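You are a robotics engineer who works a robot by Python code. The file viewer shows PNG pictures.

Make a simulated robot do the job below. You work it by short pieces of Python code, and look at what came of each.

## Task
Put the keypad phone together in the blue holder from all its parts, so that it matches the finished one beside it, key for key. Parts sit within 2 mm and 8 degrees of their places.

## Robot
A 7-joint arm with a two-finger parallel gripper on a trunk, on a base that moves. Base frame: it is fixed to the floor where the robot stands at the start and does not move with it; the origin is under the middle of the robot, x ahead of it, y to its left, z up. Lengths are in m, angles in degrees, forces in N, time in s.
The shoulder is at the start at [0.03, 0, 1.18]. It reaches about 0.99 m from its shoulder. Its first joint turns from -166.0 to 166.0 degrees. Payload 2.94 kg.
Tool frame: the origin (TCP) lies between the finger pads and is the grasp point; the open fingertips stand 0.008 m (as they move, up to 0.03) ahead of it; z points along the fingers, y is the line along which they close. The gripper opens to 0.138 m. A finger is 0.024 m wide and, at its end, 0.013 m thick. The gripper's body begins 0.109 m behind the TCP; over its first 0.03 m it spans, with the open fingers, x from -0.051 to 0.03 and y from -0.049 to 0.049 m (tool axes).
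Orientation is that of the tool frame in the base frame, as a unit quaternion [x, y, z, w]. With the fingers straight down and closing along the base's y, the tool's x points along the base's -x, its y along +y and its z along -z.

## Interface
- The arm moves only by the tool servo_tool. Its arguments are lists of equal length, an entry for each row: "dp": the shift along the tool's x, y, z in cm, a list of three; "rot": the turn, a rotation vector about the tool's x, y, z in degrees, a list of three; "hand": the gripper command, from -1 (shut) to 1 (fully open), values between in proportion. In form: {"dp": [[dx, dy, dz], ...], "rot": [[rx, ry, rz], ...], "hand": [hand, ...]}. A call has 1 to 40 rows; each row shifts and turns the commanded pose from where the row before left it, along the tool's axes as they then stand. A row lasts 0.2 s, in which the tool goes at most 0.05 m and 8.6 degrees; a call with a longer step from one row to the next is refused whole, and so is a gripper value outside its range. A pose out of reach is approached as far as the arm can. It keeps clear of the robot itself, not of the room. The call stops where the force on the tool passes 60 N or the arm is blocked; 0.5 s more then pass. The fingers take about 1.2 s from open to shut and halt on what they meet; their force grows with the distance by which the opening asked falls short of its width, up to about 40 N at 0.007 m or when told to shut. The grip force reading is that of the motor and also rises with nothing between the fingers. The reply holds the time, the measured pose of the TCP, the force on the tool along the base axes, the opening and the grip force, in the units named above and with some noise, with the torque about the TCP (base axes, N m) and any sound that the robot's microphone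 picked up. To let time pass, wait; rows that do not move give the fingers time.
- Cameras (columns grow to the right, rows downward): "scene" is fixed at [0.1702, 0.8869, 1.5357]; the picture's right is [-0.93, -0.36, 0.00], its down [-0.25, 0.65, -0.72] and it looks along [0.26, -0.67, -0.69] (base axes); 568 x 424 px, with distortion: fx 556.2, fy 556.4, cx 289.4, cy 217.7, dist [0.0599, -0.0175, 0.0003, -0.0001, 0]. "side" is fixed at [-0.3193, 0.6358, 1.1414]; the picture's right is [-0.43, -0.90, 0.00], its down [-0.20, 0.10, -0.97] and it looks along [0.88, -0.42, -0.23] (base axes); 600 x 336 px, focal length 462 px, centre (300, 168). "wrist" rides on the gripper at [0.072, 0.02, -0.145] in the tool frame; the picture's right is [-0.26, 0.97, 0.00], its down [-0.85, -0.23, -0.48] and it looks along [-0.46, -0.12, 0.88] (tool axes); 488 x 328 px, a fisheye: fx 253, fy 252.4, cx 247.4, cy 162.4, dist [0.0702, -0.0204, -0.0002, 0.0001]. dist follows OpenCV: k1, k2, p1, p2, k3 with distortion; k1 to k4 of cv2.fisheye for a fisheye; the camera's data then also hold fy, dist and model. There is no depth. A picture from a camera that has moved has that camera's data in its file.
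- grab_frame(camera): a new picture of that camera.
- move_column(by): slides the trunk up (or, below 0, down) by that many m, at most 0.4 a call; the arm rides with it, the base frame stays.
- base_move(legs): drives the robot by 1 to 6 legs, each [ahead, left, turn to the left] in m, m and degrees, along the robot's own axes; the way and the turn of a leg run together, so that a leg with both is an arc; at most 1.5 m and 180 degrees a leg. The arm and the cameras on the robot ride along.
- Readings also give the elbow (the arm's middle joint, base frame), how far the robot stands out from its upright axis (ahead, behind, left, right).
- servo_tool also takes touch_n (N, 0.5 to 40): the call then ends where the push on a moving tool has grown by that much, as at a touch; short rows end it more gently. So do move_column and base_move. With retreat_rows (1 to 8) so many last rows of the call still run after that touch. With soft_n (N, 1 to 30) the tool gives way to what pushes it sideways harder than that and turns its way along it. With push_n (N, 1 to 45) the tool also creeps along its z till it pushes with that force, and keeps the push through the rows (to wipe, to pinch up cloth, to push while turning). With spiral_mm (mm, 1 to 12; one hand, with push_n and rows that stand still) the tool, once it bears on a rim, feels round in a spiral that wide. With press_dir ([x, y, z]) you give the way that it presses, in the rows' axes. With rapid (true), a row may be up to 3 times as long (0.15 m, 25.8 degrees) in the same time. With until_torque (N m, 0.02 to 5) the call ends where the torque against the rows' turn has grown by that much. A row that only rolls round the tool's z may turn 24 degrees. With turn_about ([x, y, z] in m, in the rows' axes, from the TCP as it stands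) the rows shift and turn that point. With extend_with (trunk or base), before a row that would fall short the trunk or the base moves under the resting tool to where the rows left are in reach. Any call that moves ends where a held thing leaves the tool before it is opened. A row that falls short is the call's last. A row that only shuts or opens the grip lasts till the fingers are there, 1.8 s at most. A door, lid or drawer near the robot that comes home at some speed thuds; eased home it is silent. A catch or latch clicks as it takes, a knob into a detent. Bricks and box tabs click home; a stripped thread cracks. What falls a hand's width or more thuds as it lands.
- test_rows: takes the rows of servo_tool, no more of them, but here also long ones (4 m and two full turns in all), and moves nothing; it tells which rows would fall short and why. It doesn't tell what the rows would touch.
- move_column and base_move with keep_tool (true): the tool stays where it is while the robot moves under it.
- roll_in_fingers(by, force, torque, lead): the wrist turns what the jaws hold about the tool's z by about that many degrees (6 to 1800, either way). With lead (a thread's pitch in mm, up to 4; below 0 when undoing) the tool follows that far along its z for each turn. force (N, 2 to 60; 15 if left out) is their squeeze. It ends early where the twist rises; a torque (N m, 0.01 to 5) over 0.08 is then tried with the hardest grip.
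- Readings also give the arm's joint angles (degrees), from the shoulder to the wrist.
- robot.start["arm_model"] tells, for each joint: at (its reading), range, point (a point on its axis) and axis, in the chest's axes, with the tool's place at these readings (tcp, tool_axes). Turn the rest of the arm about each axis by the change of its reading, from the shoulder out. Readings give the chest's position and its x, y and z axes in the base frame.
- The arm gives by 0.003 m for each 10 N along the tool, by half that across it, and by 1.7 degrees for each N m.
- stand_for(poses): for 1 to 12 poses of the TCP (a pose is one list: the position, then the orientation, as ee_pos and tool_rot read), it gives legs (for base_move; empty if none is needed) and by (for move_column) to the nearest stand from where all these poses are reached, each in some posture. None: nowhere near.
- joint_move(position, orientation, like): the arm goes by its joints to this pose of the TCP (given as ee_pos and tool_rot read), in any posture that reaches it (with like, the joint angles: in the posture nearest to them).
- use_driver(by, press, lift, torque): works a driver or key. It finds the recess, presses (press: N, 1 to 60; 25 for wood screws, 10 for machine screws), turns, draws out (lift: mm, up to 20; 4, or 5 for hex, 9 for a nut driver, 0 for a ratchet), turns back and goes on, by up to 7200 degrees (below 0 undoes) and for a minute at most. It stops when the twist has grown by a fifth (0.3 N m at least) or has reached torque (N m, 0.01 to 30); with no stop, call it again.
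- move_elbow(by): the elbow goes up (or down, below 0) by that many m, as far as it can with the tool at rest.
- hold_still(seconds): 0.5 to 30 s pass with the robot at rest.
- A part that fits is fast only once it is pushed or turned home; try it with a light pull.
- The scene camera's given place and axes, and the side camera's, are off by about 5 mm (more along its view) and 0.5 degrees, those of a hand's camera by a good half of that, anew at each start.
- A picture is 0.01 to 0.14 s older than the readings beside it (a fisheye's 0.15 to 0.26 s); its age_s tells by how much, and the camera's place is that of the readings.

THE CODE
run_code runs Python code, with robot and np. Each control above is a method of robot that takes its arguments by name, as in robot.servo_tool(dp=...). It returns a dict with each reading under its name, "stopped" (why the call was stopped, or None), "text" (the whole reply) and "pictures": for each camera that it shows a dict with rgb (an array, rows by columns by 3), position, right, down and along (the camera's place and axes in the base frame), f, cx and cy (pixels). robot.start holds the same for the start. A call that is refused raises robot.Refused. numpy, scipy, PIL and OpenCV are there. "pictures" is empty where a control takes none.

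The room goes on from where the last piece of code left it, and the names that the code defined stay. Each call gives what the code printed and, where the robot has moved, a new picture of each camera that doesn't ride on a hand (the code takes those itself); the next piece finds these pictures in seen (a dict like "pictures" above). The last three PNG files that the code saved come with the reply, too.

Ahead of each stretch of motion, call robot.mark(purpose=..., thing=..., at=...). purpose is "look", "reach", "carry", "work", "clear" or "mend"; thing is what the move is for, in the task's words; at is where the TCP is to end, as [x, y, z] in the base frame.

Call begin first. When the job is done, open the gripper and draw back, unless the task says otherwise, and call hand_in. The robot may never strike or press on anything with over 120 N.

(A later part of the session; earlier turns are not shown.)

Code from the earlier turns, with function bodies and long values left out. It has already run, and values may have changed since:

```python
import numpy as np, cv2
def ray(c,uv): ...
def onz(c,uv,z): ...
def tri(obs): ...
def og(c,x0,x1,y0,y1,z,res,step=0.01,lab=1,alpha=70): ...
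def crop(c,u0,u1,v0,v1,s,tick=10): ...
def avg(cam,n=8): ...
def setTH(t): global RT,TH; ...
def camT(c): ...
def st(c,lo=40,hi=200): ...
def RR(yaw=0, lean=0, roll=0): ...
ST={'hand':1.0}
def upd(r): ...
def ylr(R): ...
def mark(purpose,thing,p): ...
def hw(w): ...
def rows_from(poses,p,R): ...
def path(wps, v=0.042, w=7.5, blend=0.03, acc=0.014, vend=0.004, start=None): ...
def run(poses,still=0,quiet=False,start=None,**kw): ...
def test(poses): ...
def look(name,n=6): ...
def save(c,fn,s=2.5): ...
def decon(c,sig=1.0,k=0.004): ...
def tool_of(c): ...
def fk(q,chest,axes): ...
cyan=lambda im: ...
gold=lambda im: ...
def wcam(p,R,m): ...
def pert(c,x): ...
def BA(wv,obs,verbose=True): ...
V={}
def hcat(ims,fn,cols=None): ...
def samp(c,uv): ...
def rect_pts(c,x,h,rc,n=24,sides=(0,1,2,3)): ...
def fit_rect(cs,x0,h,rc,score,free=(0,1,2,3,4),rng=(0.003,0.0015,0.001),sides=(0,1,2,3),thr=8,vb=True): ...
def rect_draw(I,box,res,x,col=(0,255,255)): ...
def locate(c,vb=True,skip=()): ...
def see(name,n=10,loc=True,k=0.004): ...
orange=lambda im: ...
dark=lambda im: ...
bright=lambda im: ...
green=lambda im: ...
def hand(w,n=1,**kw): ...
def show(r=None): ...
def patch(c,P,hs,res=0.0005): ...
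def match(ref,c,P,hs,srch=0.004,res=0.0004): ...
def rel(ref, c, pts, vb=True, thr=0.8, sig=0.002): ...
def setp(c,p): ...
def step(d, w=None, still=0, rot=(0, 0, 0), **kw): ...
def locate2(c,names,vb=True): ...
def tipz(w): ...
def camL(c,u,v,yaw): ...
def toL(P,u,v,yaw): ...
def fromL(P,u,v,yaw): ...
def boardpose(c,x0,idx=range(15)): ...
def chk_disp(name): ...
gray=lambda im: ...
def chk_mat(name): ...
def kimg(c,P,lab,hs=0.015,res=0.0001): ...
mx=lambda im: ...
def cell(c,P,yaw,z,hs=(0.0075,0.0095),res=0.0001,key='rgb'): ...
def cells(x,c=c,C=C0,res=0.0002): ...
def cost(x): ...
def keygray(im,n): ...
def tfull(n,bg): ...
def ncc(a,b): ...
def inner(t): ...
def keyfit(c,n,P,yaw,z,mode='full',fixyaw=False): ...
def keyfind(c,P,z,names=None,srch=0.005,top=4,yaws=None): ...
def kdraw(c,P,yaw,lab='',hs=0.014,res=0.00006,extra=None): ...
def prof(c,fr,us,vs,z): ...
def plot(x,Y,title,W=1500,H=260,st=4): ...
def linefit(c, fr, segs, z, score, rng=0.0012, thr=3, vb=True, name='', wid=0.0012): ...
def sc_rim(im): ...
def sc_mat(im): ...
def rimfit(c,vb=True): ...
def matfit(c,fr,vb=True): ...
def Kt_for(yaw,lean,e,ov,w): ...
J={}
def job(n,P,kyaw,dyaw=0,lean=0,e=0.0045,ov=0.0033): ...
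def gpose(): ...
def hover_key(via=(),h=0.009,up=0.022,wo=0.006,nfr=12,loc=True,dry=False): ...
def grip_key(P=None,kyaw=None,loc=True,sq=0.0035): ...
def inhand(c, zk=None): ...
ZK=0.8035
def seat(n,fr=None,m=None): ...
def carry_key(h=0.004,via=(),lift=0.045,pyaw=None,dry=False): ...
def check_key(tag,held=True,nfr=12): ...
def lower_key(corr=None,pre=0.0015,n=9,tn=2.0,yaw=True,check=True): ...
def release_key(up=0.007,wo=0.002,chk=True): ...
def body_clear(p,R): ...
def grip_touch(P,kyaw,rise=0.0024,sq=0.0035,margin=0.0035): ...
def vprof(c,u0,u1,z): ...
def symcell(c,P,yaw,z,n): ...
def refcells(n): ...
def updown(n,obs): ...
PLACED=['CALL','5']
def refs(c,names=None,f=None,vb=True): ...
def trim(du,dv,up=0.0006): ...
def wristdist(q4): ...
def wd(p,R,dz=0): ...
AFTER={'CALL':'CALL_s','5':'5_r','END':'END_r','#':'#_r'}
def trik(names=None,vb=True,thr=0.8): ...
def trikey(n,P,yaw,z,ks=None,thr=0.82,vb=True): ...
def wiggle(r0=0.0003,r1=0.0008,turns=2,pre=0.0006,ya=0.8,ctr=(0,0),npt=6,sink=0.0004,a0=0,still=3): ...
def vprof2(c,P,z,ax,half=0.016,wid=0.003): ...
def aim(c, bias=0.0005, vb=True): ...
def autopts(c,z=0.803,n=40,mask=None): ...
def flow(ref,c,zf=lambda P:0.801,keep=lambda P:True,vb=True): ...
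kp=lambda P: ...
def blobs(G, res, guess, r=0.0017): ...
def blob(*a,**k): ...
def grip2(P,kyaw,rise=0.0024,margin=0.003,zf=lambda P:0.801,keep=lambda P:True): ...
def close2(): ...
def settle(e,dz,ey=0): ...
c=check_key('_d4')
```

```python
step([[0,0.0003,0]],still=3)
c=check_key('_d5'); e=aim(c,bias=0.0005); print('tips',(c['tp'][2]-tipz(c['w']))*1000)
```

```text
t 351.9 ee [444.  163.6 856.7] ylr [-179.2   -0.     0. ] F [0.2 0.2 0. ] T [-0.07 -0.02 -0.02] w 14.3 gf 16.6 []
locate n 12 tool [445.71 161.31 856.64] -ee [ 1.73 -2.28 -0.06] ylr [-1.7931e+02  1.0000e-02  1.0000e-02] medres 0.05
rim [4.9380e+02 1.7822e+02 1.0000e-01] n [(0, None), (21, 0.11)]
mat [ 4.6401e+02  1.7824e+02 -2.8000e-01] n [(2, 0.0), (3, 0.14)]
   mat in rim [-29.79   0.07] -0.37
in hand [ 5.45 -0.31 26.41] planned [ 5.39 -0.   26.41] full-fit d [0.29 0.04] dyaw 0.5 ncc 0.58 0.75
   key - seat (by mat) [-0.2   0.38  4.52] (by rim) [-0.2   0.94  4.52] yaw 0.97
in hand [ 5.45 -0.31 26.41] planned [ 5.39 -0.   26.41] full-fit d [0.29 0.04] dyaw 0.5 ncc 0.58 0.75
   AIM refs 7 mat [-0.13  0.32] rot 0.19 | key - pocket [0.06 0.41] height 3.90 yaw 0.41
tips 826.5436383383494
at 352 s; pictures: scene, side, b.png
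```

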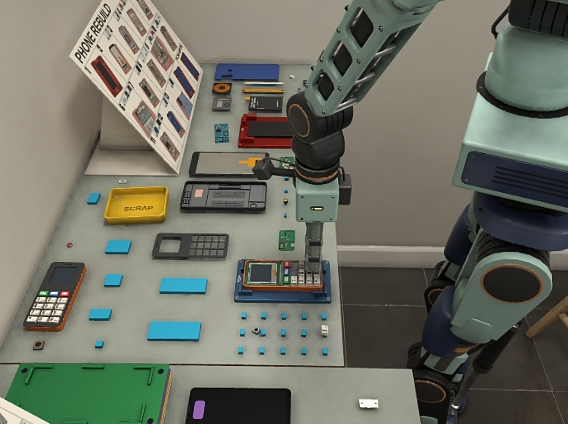

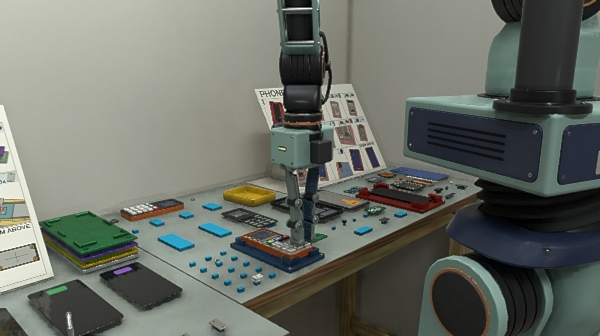

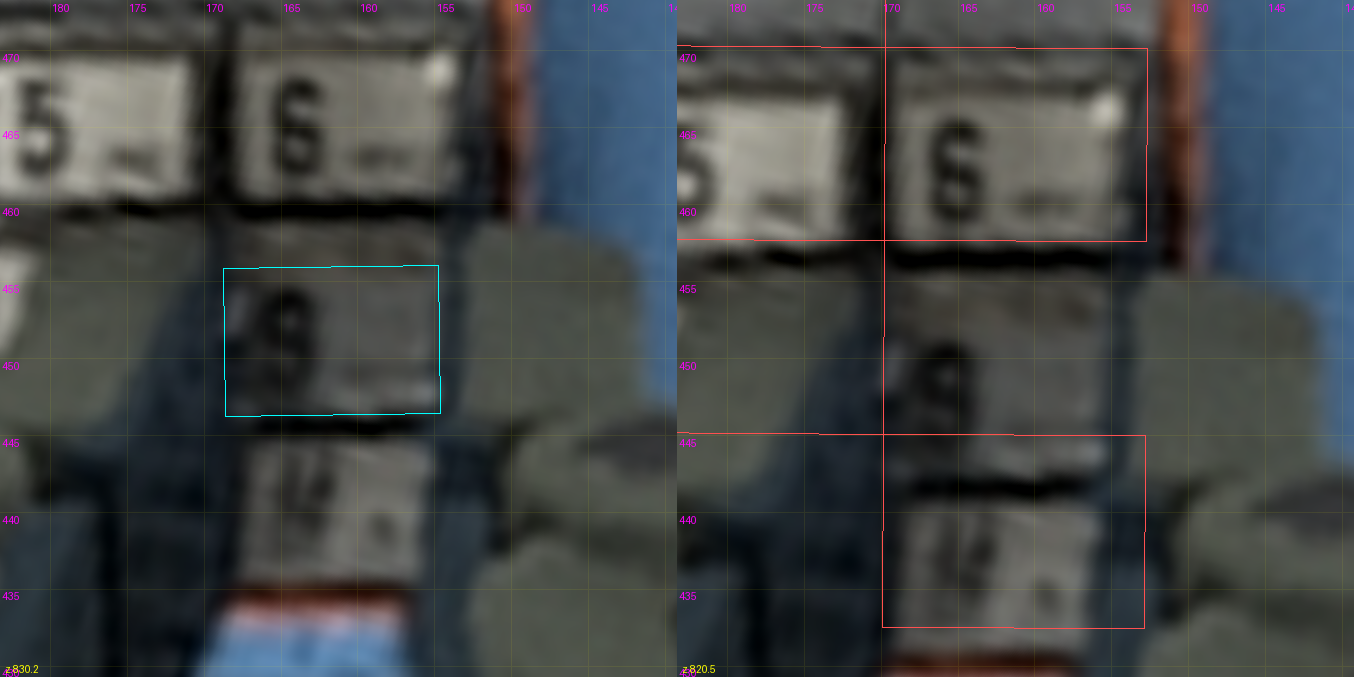

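```python
mark('clear','key 9',ST['p']+[0,0,0.014])
hand(0.0146); step([0,0,0],still=1)
c=see('9_o',10); o=refs(c,names=['9','6','5','7','4','1','END','#'])
og(c,0.425,0.485,0.145,0.205,0.8268,0.00008,step=0.005,alpha=25).save('a.png')
```

```text
t 352.9 ee [444.1 163.6 856.7] ylr [-179.56   -0.      0.  ] F [ 0.  -0.3 -0.1] T [-0.   -0.03  0.01] w 14.6 gf 0.2 []
t 353.3 ee [444.  163.6 856.7] ylr [-179.56   -0.      0.  ] F [ 0.  -0.3  0. ] T [-0.01  0.04  0.02] w 14.6 gf 0.1 []
locate n 12 tool [445.89 161.2  856.51] -ee [ 1.91 -2.38 -0.19] ylr [-1.7958e+02  6.0000e-02 -6.0000e-02] medres 0.04
   refs {'9': ((-0.98, 0.91), 0.74), '6': ((-0.99, 0.79), 0.93), '5': ((-1.05, 0.63), 0.79), '7': ((-1.14, 0.42), 0.92), '4': ((-1.04, 0.51), 0.94), '1': ((-1.08, 0.38), 0.94), 'END': ((-0.98, 0.6), 0.96), '#': ((-1.07, 0.55), 0.78)}
at 353 s; pictures: scene, side, a.png
```

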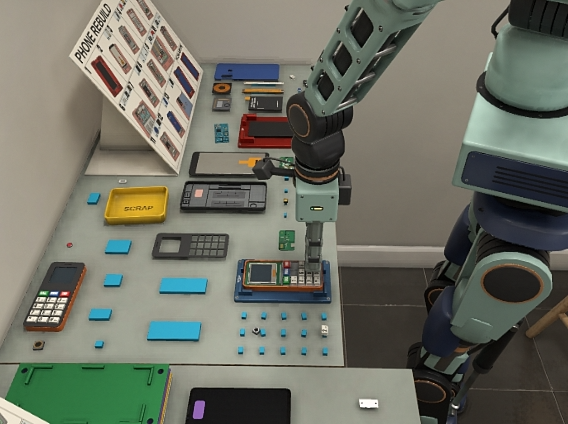

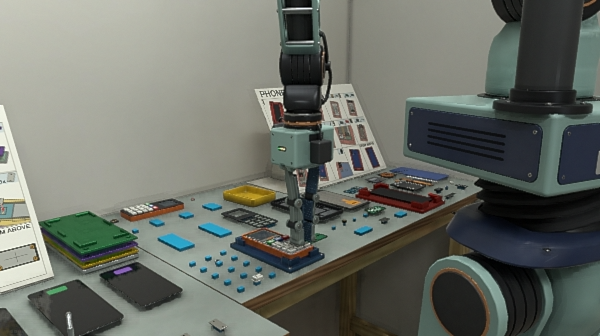

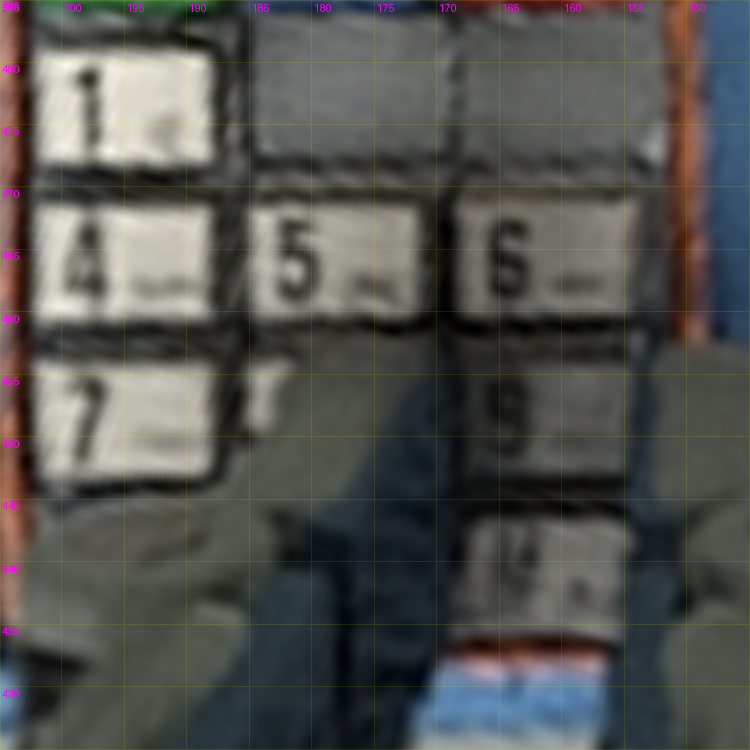

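```python
PLACED.append('9'); AFTER['9']='9_o'
for k in ['#_t','#_g']: r3=keyfind(V[k],np.array([0.4904,-0.4955]),ZK,names=['3'],top=1)
job('3',np.array(r3[0][2]),r3[0][3],dyaw=-180,lean=18,e=0.0048,ov=0.0044)
g,R=gpose(); print(g,ylr(R),body_clear(g,R),body_clear(g+[0,0,0.034],R),wd(g,R))
c=hover_key(up=0.022,h=0.011,wo=0.006,loc=False,via=[((0.49,-0.17,0.89),RR(-158,12))])
if c is not None:
    r_=keyfind(c,J['P'],ZK,srch=0.007,top=2)
    hcat([kimg(c,J['P'],'3',0.04,0.00012)],'b.png'); save(c,'a.png')
```

```text
3 [ 489.53 -495.83  803.5 ] yaw 39.0 ncc 0.873 0.931 inner d [-0.03 -0.21]
    3 [ 489.72 -496.78  803.5 ] yaw 39.1 ncc 0.869 0.920 inner d [-0.01 -0.22]
[ 0.49180357 -0.49508447  0.83141012] [-140.8829086   18.           0.       ] body max u 586 min v -542 min z 926 body max u 586 min v -542 min z 960 0.6618469549313908
t 358.0 ee [ 489.8 -493.5  844.6] ylr [-1.408e+02  1.784e+01  1.300e-01] F [-0.1 -0.6 -0.4] T [-0.01  0.03 -0.01] w 19.4 gf 0.0 []
chain [ 491.8 -495.1  842.4]
    8 [ 488.11 -495.4   803.5 ] yaw 40.6 ncc 0.720 0.834 inner d [-0.31 -0.23]
    0 [ 488.08 -495.24  803.5 ] yaw 40.9 ncc 0.709 0.837 inner d [-0.3 -0.1]
at 358 s; pictures: scene, side, b.png, a.png
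```

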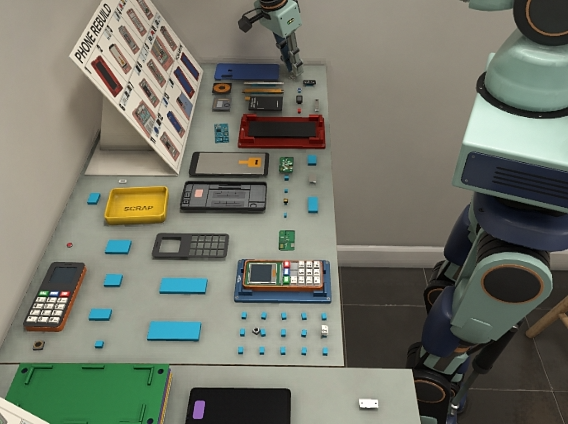

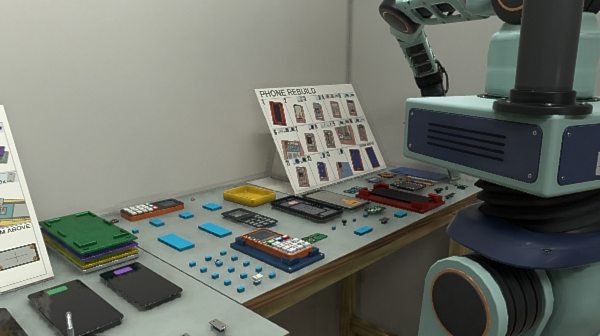

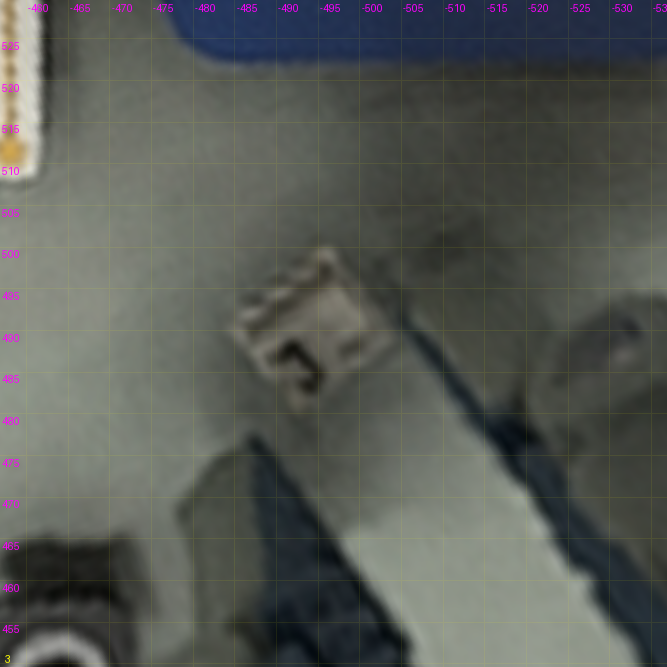

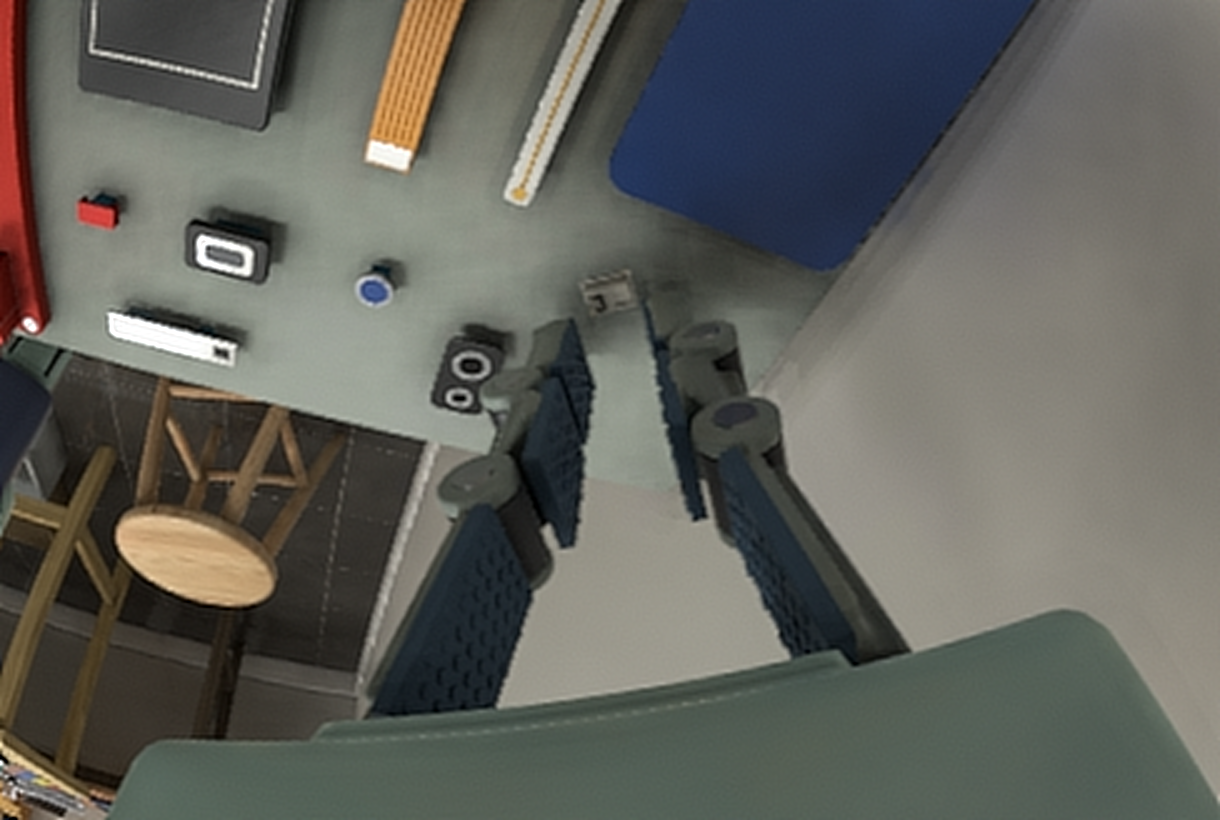

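```python
Q,y,s=keyfit(c,'3',np.array([0.4881,-0.4953,ZK]),40,ZK); Q,_,s2=keyfit(c,'3',Q,y,ZK,'inner',True); print(Q*1000,y,s,s2)
c=grip2(Q,39.7,rise=0.0019,zf=lambda P:0.802,keep=lambda P:P[0]>0.42 and P[1]>-0.555)
```

```text
[ 487.52416865 -495.54064779  803.5       ] 41.69783994963909 0.6728513077134425 0.8484718799591064
t 360.4 ee [ 490.4 -493.7  831.3] ylr [-140.32   18.18   -0.28] F [-0.   0.8  1.1] T [-0.01  0.   -0.03] w 19.4 gf 0.1 ['stopped in row 4: the force on the tool changed by as much as was asked; the commanded pose now lies on the ro']
touch: ee z 831.3 model z 830.2
remaining [0.03 0.7  1.47] yaw 41.5 ncc 0.66 0.79
t 361.2 ee [ 490.1 -493.9  833.4] ylr [-140.32   18.18   -0.28] F [ 0.1 -0.4 -0.2] T [-0.01 -0.01  0.01] w 19.4 gf 0.1 []
   flow n 46 tool - ref [-0.13 -0.11  2.15] by ee [-0.39 -0.18  2.1 ] medres 0.10
height off, not closing 2.150173997107263
at 361 s; pictures: scene, side
```

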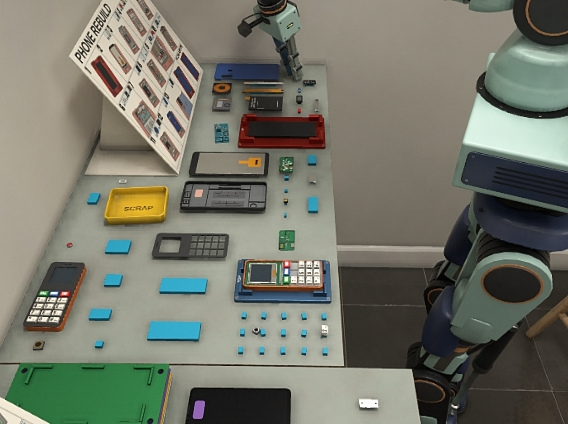

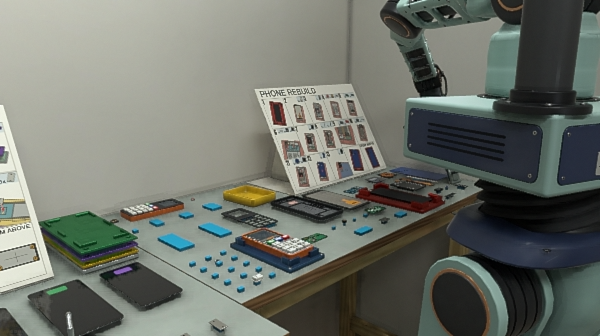

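```python
ct,zf,keep=J['fl']
step([[0,0,-0.0007]],still=2)
c=see('3_u',6,loc=False); p2=flow(ct,c,zf,keep); up=p2[2]-ct['tp'][2]
if 0.0005<up<0.0022: c=close2()
```

```text
t 362.0 ee [ 488.3 -493.1  833.3] ylr [-140.32   18.18   -0.28] F [0.3 0.  0. ] T [ 0.02 -0.01 -0.04] w 19.4 gf 0.1 []
   flow n 46 tool - ref [-1.22 -0.09  2.19] by ee [-2.1   0.67  2.  ] medres 0.11
t 362.8 ee [ 488.2 -493.1  833.3] ylr [-140.32   18.18   -0.28] F [-0.   0.1  0. ] T [-0.02 -0.   -0.03] w 14.1 gf 16.8 []
t 363.3 ee [ 488.2 -493.1  833.4] ylr [-140.32   18.18   -0.28] F [ 0.1  0.1 -0.1] T [ 0.01 -0.01 -0.02] w 14.1 gf 16.6 []
   flow n 46 tool - ref [-0.91 -0.03  2.01] by ee [-2.23  0.61  2.1 ] medres 0.08
in hand [ 7.18 -0.48 27.89] planned [ 6.17  0.   27.66] full-fit d [0.62 0.39] dyaw -1.1 ncc 0.51 0.81
at 363 s; pictures: scene, side, a.png
```

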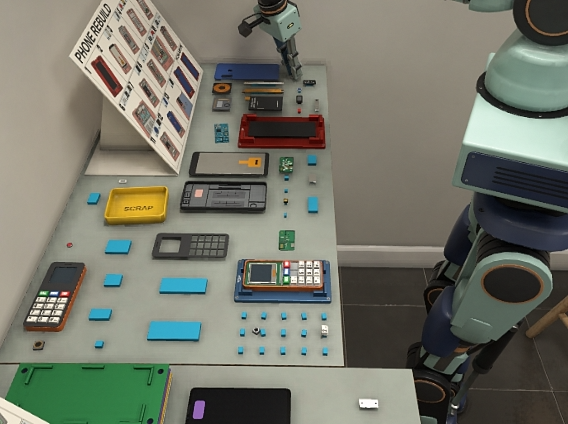

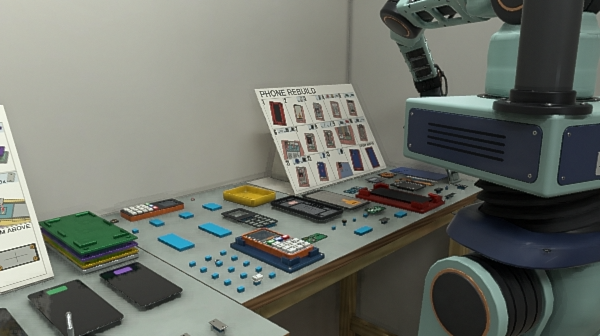

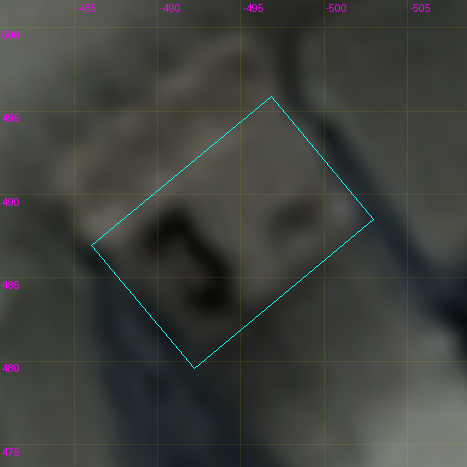

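```python
c=carry_key(h=0.009,lift=0.045,via=[((0.485,-0.17,0.89),RR(-160,18))])
e=aim(c,bias=0.0014); o=refs(c); save(c,'a.png')
```

```text
t 368.0 ee [479.3 163.4 862.4] ylr [-179.94   17.96    0.39] F [-0.1 -0.2 -0.2] T [ 0.    0.   -0.01] w 14.1 gf 16.5 []
locate n 12 tool [481.86 160.6  860.35] -ee [ 2.55 -2.76 -2.05] ylr [-179.75   17.94    0.31] medres 0.06
rim [494.53 178.25   0.96] n [(6, 0.1), (17, 0.25)]
mat [464.63 177.89   0.97] n [(0, None), (1, 0.0)]
   mat in rim [-29.9    0.15] 0.01
in hand [ 7.35 -0.33 27.84] planned [ 7.18 -0.   27.89] full-fit d [ 0.43 -0.01] dyaw 0.1 ncc 0.84 0.91
   key - seat (by mat) [ 2.79 -0.34  5.9 ] (by rim) [2.78 0.21 5.9 ] yaw -0.72
in hand [ 7.35 -0.33 27.84] planned [ 7.18 -0.   27.89] full-fit d [ 0.43 -0.01] dyaw 0.1 ncc 0.84 0.91
   AIM refs 3 mat [0.09 0.6 ] rot -0.05 | key - pocket [ 3.79 -0.75] height 6.18 yaw -0.66
   refs {'CALL': ((-0.63, 0.44), 0.96), 'END': ((-0.73, 0.61), 0.9), '6': ((-0.76, 1.33), 0.73), 'MENU': ((-0.69, 0.88), 0.89), '1': ((-0.65, 0.54), 0.83)}
at 368 s; pictures: scene, side, b.png, a.png
```

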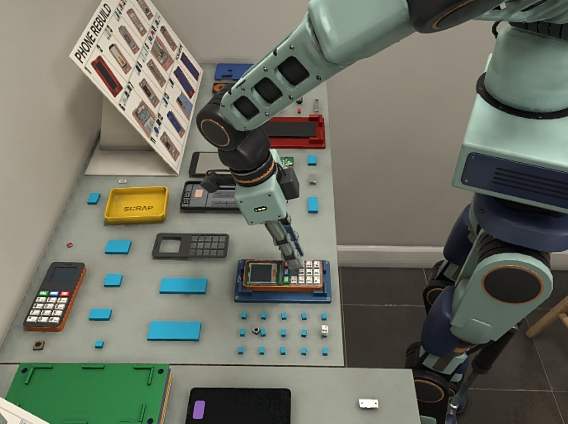

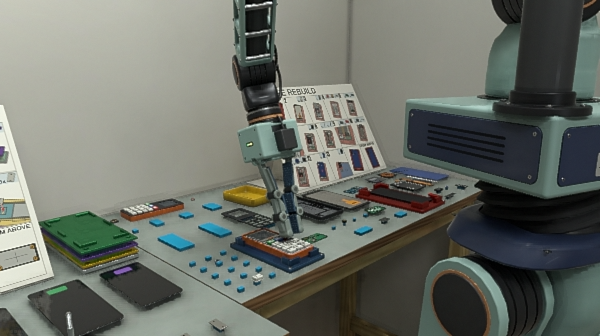

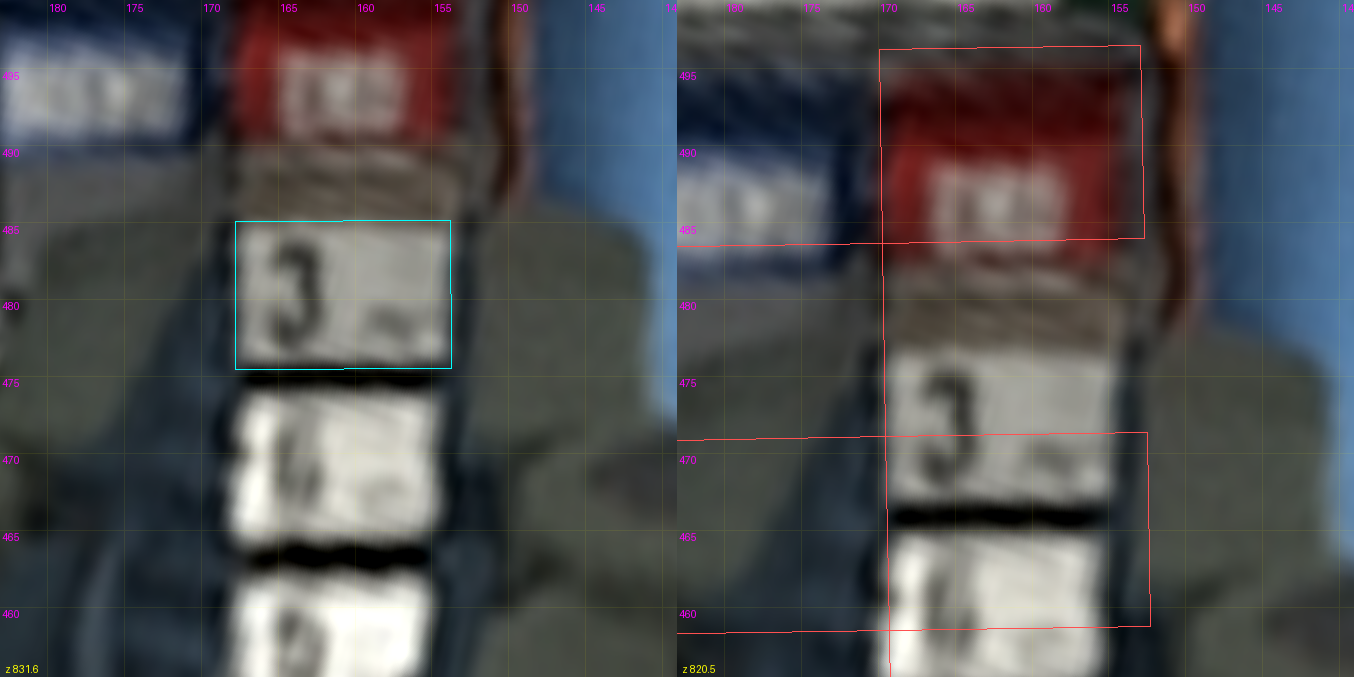

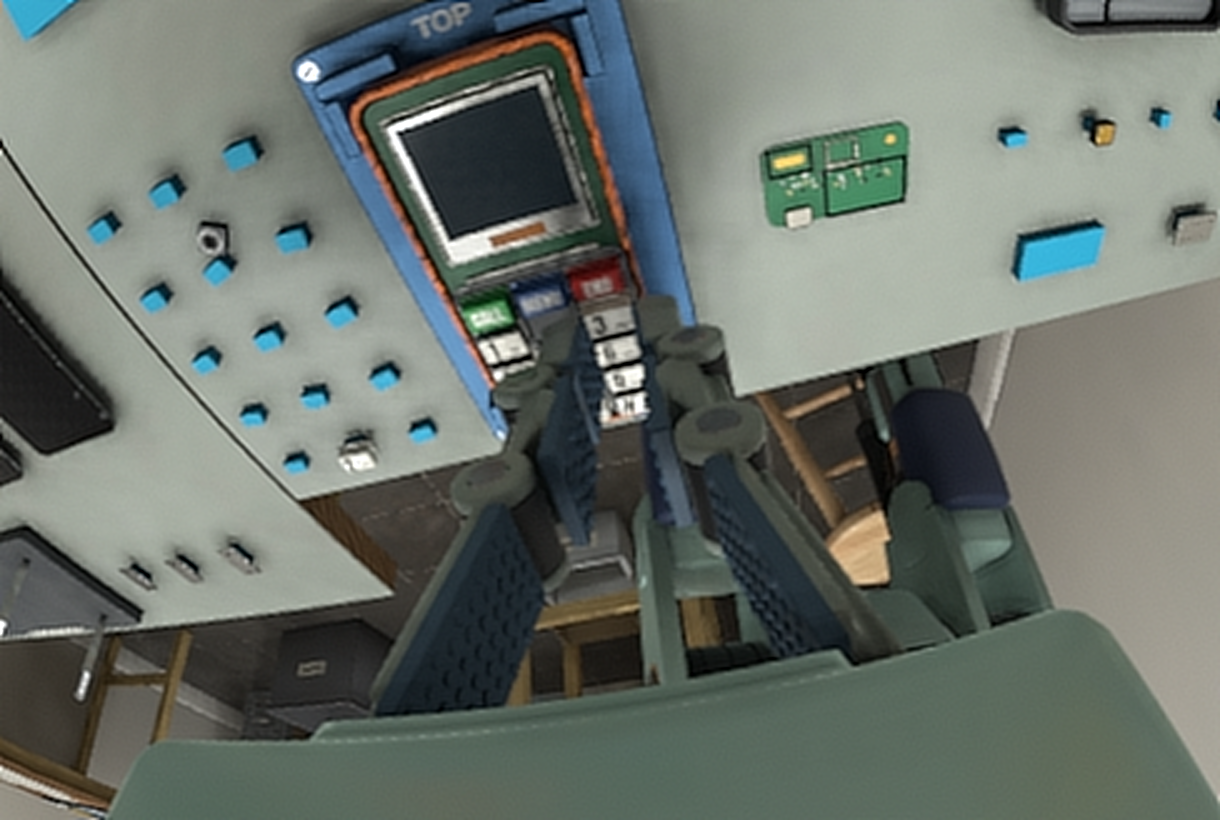

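```python
step([[-0.0024,0.00045,0.0002],[-0.0013,0.00025,-0.001],[0,0,-0.0022]],rot=(0,0,0.6),still=3)
c=check_key('_p2'); e=aim(c,bias=0.0014); o=refs(c)
```

```text
t 369.3 ee [475.3 164.2 859.2] ylr [-179.12   17.86    0.39] F [0.2 0.1 0.2] T [0.   0.01 0.  ] w 14.1 gf 16.7 []
locate n 12 tool [478.6  161.43 857.55] -ee [ 3.34 -2.79 -1.65] ylr [-179.11   17.97    0.29] medres 0.05
rim [494.64 178.53   0.99] n [(6, 0.11), (18, 0.32)]
mat [464.84 178.01   0.99] n [(1, 0.0), (1, 0.0)]
   mat in rim [-29.8  -0. ] 0.0
in hand [ 7.45 -0.34 27.8 ] planned [ 7.18 -0.   27.89] full-fit d [ 0.55 -0.01] dyaw 0.7 ncc 0.78 0.89
   key - seat (by mat) [-0.61  0.37  3.1 ] (by rim) [-0.52  0.78  3.1 ] yaw -0.11
in hand [ 7.45 -0.34 27.8 ] planned [ 7.18 -0.   27.89] full-fit d [ 0.55 -0.01] dyaw 0.7 ncc 0.78 0.89
   AIM refs 3 mat [0.05 0.42] rot -0.17 | key - pocket [0.58 0.03] height 3.38 yaw 0.07
   refs {'CALL': ((-0.54, 0.28), 0.96), 'END': ((-0.92, 0.34), 0.95), '6': ((-0.73, 1.25), 0.73), 'MENU': ((-0.69, 0.59), 0.95), '1': ((-0.5, 0.37), 0.8)}
at 369 s; pictures: scene, side, b.png
```

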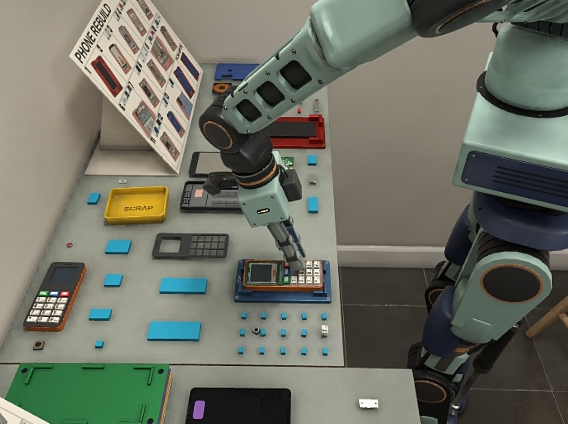

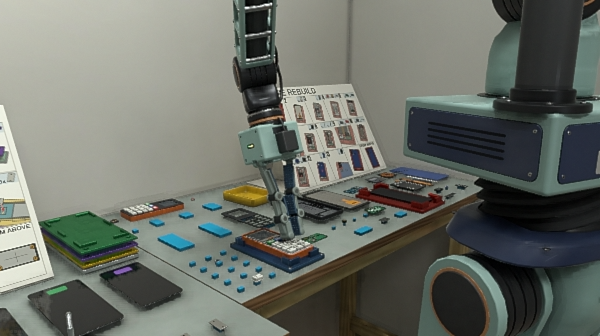

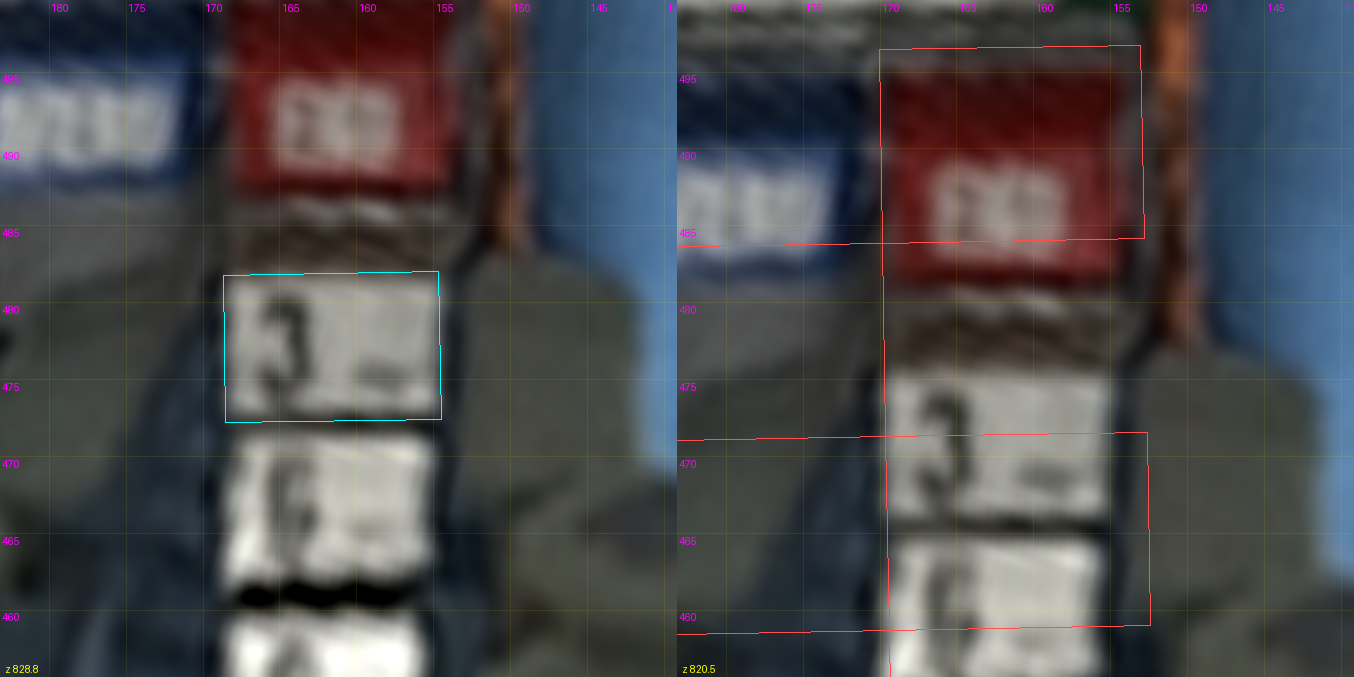

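```python
step([[-0.00045,0,-0.0006]]+[[0,0,-0.0007]]*7,touch_n=1.8)
c=check_key('_d'); e=aim(c,bias=0.0014); o=refs(c)
```

```text
t 371.4 ee [475.4 162.5 856.2] ylr [-179.12   17.86    0.39] F [-0.9 -0.4  0.4] T [ 0.    0.01 -0.01] w 14.1 gf 16.8 ['stopped in row 8: the force on the tool changed by as much as was asked; the commanded pose now lies on the ro']
locate n 12 tool [478.05 161.69 854.25] -ee [ 2.69 -0.79 -1.95] ylr [-179.17   17.83    0.33] medres 0.08
rim [494.45 178.42   0.96] n [(5, 0.12), (19, 0.33)]
mat [464.55 177.97   0.96] n [(0, None), (1, 0.0)]
   mat in rim [-29.9    0.05] 0.0
in hand [ 7.36 -0.34 27.83] planned [ 7.18 -0.   27.89] full-fit d [ 0.11 -0.01] dyaw -0.8 ncc 0.88 0.90
   key - seat (by mat) [-0.88  0.67 -0.2 ] (by rim) [-0.89  1.12 -0.2 ] yaw -0.13
in hand [ 7.36 -0.34 27.83] planned [ 7.18 -0.   27.89] full-fit d [ 0.11 -0.01] dyaw -0.8 ncc 0.88 0.90
   AIM refs 3 mat [0.43 0.57] rot -0.22 | key - pocket [-0.16  0.23] height 0.08 yaw 0.09
   refs {'CALL': ((-0.16, 0.33), 0.97), 'END': ((-0.65, 0.55), 0.96), '6': ((-0.21, 1.42), 0.73), 'MENU': ((-0.21, 0.72), 0.92), '1': ((-0.07, 0.42), 0.77)}
at 371 s; pictures: scene, side, b.png
```

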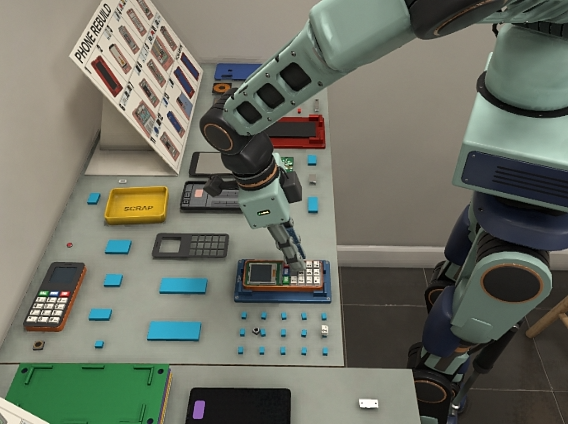

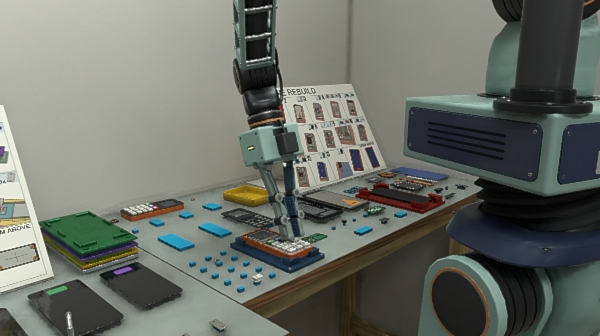

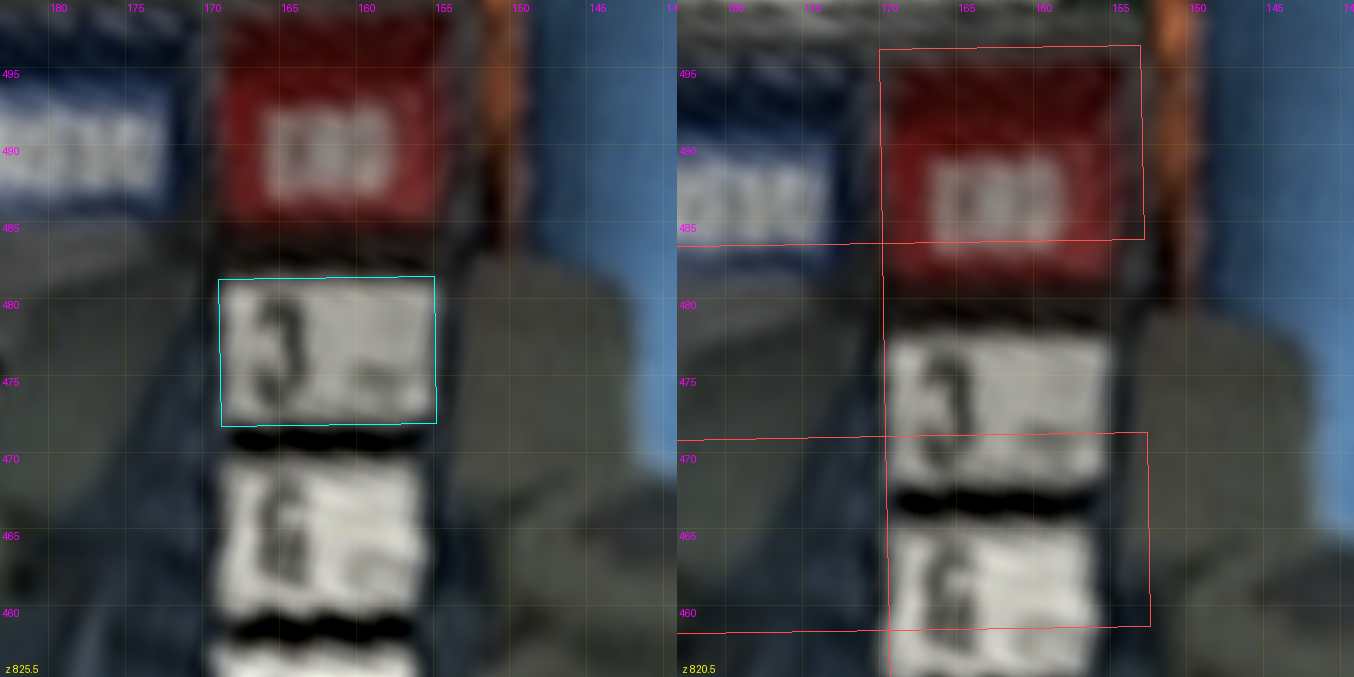

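```python
mark('clear','key 3',ST['p']+[0,0,0.02])
hand(J['w']+0.001); PLACED.append('3')
Z2=0.81071
job('2',(0.42687,0.28087,Z2),-4.6,dyaw=-180,lean=0,e=0.007,ov=0.0041)
c=hover_key(up=0.02,h=0.010,wo=0.006)
Q,y,s=keyfit(c,'2',J['P'],-4.6,Z2); Q2,_,s2=keyfit(c,'2',Q,y,Z2,'inner',True); print(Q*1000,Q2*1000,y,s,s2)
o=refs(c); print({k:(v[2].round(2)) for k,v in o.items()}); kdraw(c,Q2,y).save('b.png'); save(c,'a.png')
```

```text
t 372.9 ee [475.4 162.5 856.2] ylr [-179.12   17.86    0.39] F [ 0.  -0.1  0. ] T [-0.01  0.04  0.01] w 14.8 gf 0.0 []
t 375.2 ee [422.3 280.9 846.3] ylr [ 1.7534e+02 -2.4000e-01 -8.0000e-02] F [-0.2 -0.  -0. ] T [-0.01  0.    0.  ] w 19.2 gf 0.0 []
locate n 7 tool [424.39 280.13 846.03] -ee [ 2.07 -0.77 -0.27] ylr [ 1.7546e+02 -2.8000e-01 -1.7000e-01] medres 0.13
chain [421.9 281.3 846.7]
[426.95105824 280.61988561 810.71      ] [426.998573   280.69105823 810.71      ] -1.6999606578090978 0.8087842675939761 0.9358441829681396
   refs {'CALL': ((-0.79, -0.62), 0.95), '5': ((-0.82, -0.29), 0.93), 'END': ((-1.5, -0.4), 0.8), '#': ((-0.84, -0.37), 0.94), '6': ((-0.81, -0.11), 0.94), 'MENU': ((-0.81, -0.44), 0.93), '4': ((-0.87, -0.45), 0.94), '*': ((-0.92, -0.43), 0.94), '0': ((-0.69, -0.13), 0.94), '1': ((-0.8, -0.62), 0.87), '8': ((-0.76, -0.21), 0.95), '7': ((-0.89, -0.47), 0.95), '9': ((-0.87, -0.05), 0.96), '3': ((-0.61, -0.3), 0.93)}
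{'CALL': array([-0.01, -0.37]), '5': array([-0.17, -0.47]), 'END': array([-0.02, -0.58]), '#': array([-0.32, -0.58]), '6': array([-0.17, -0.58]), 'MENU': array([-0.01, -0.47]), '4': array([-0.17, -0.37]), '*': array([-0.32, -0.37]), '0': array([-0.32, -0.47]), '1': array([-0.09, -0.37]), '8': array([-0.24, -0.47]), '7': array([-0.25, -0.37]), '9': array([-0.24, -0.58]), '3': array([-0.09, -0.58])}
at 375 s; pictures: scene, side, b.png, a.png
```

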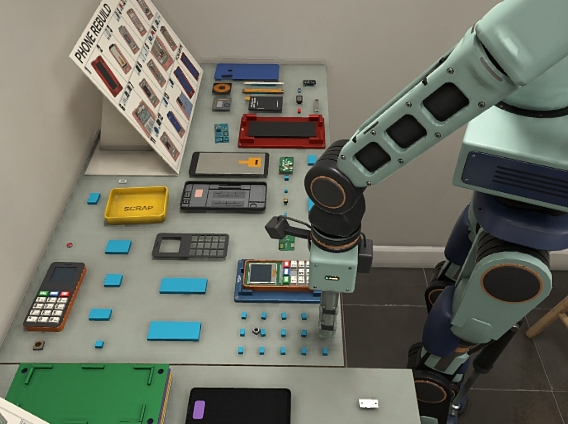

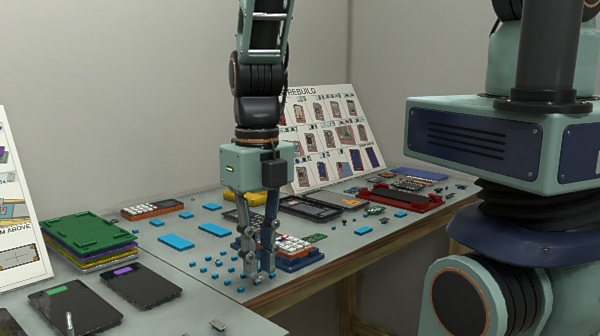

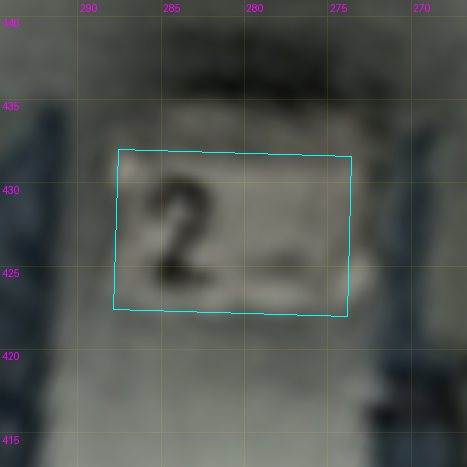

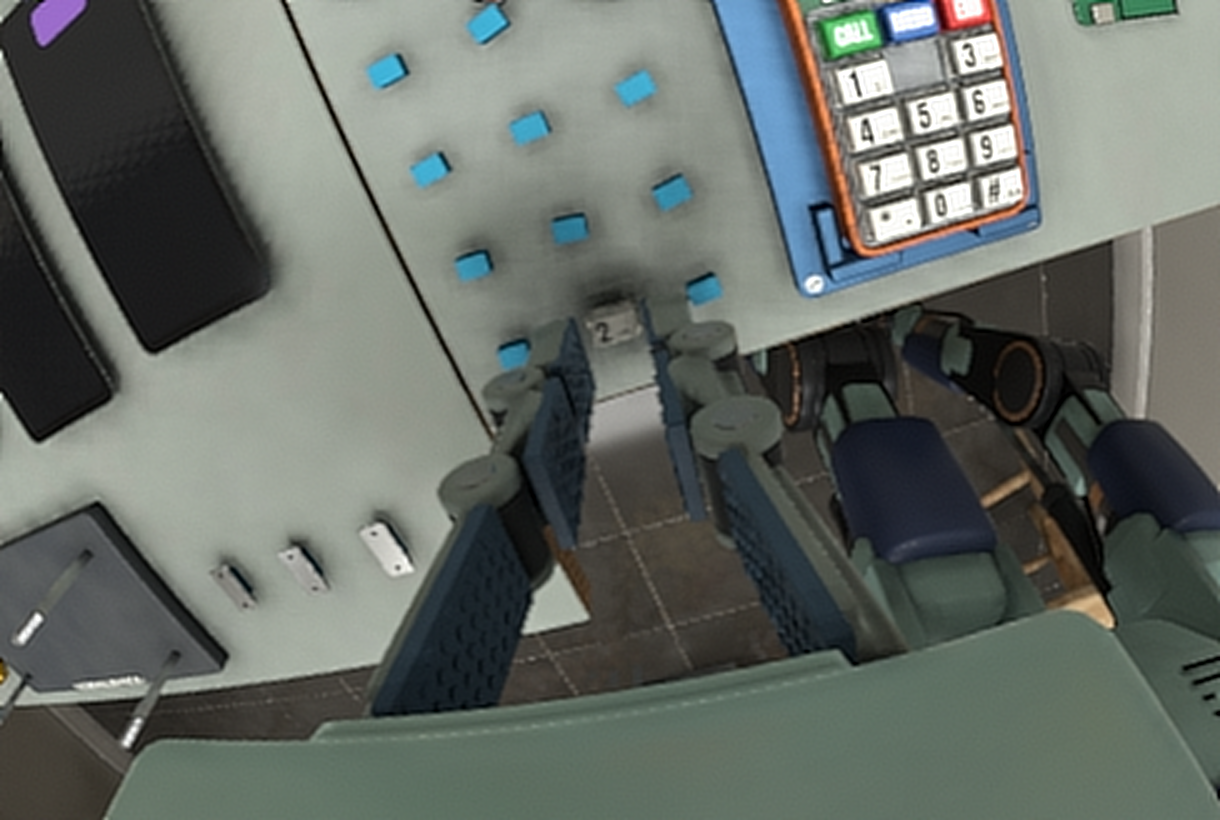

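```python
AFTER['3']='2_h'
g,R=gpose(); d=g-ST['p']; print(d*1000)
step([[d[0]*.6,d[1]*.6,d[2]*.3],[d[0]*.4,d[1]*.4,d[2]*.4],[0,0,d[2]*.3]],rot=(0,0,0.8),still=3)
c=see('2_t',8); ovl=Z2-(c['tp'][2]-tipz(0.014)); print('overlap',ovl*1000,(c['tp']-g)*1000)
if 0.0038<ovl<0.0050:
    hand(J['w']-0.0035); step([0,0,0],still=1); c=see('2_g',12); K,Q,yaw=inhand(c,Z2); kdraw(c,Q,yaw).save('a.png')
```

```text
[-2.49916871  1.14439076 -9.34152754]
t 376.5 ee [419.7 283.7 837.8] ylr [ 1.7604e+02 -1.1000e-01  2.0000e-02] F [-0.1 -0.2 -0.3] T [ 0.01 -0.03 -0.02] w 19.2 gf 0.0 []
locate n 7 tool [421.55 281.81 837.35] -ee [ 1.83 -1.87 -0.45] ylr [ 1.7598e+02 -2.9000e-01 -4.0000e-02] medres 0.08
overlap 3.4360503306354317 [-0.33299452  0.54161757  0.66394967]
at 377 s; pictures: scene, side
```

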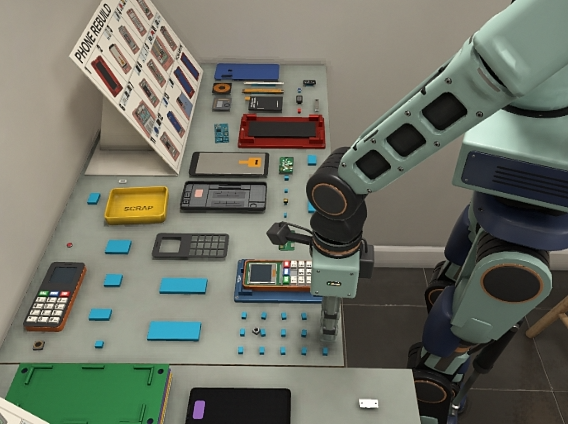

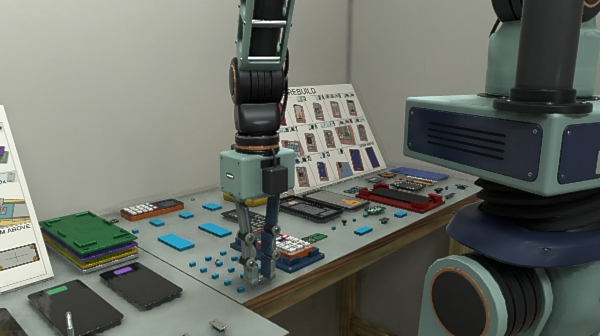

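```python
step([[0.0002,-0.0004,-0.0007]],still=3)
c=see('2_t',8); ovl=Z2-(c['tp'][2]-tipz(0.014)); print('overlap',ovl*1000,(c['tp']-g)*1000)
if 0.0037<ovl<0.0052:
    hand(J['w']-0.0035); step([0,0,0],still=1); c=see('2_g',12); K,Q,yaw=inhand(c,Z2); kdraw(c,Q,yaw).save('a.png')
```

```text
t 377.4 ee [419.  282.2 837.5] ylr [ 1.7604e+02 -1.1000e-01  2.0000e-02] F [ 0.1 -0.  -0. ] T [ 0.01 -0.01 -0.02] w 19.2 gf 0.0 []
locate n 7 tool [421.69 280.5  836.59] -ee [ 2.72 -1.75 -0.91] ylr [ 1.7602e+02 -1.2000e-01 -7.0000e-02] medres 0.08
overlap 4.19116618674098 [-0.19298609 -0.77097281 -0.09116619]
t 378.2 ee [418.9 282.4 837.5] ylr [ 1.7604e+02 -1.1000e-01  2.0000e-02] F [ 0.1 -0.   0.4] T [ 0.03  0.01 -0.01] w 14.0 gf 17.6 []
t 378.7 ee [418.9 282.4 837.5] ylr [ 1.7604e+02 -1.1000e-01  2.0000e-02] F [-0.3 -0.3  0.2] T [-0.02  0.02 -0.02] w 14.0 gf 17.2 []
locate n 7 tool [421.64 280.64 836.51] -ee [ 2.72 -1.73 -0.99] ylr [ 1.7602e+02 -1.3000e-01 -8.0000e-02] medres 0.11
in hand [ 5.08 -0.38 25.81] planned [ 5.   -0.   25.97] full-fit d [-0.01 -0.02] dyaw -2.0 ncc 0.70 0.84
at 379 s; pictures: scene, side, a.png
```

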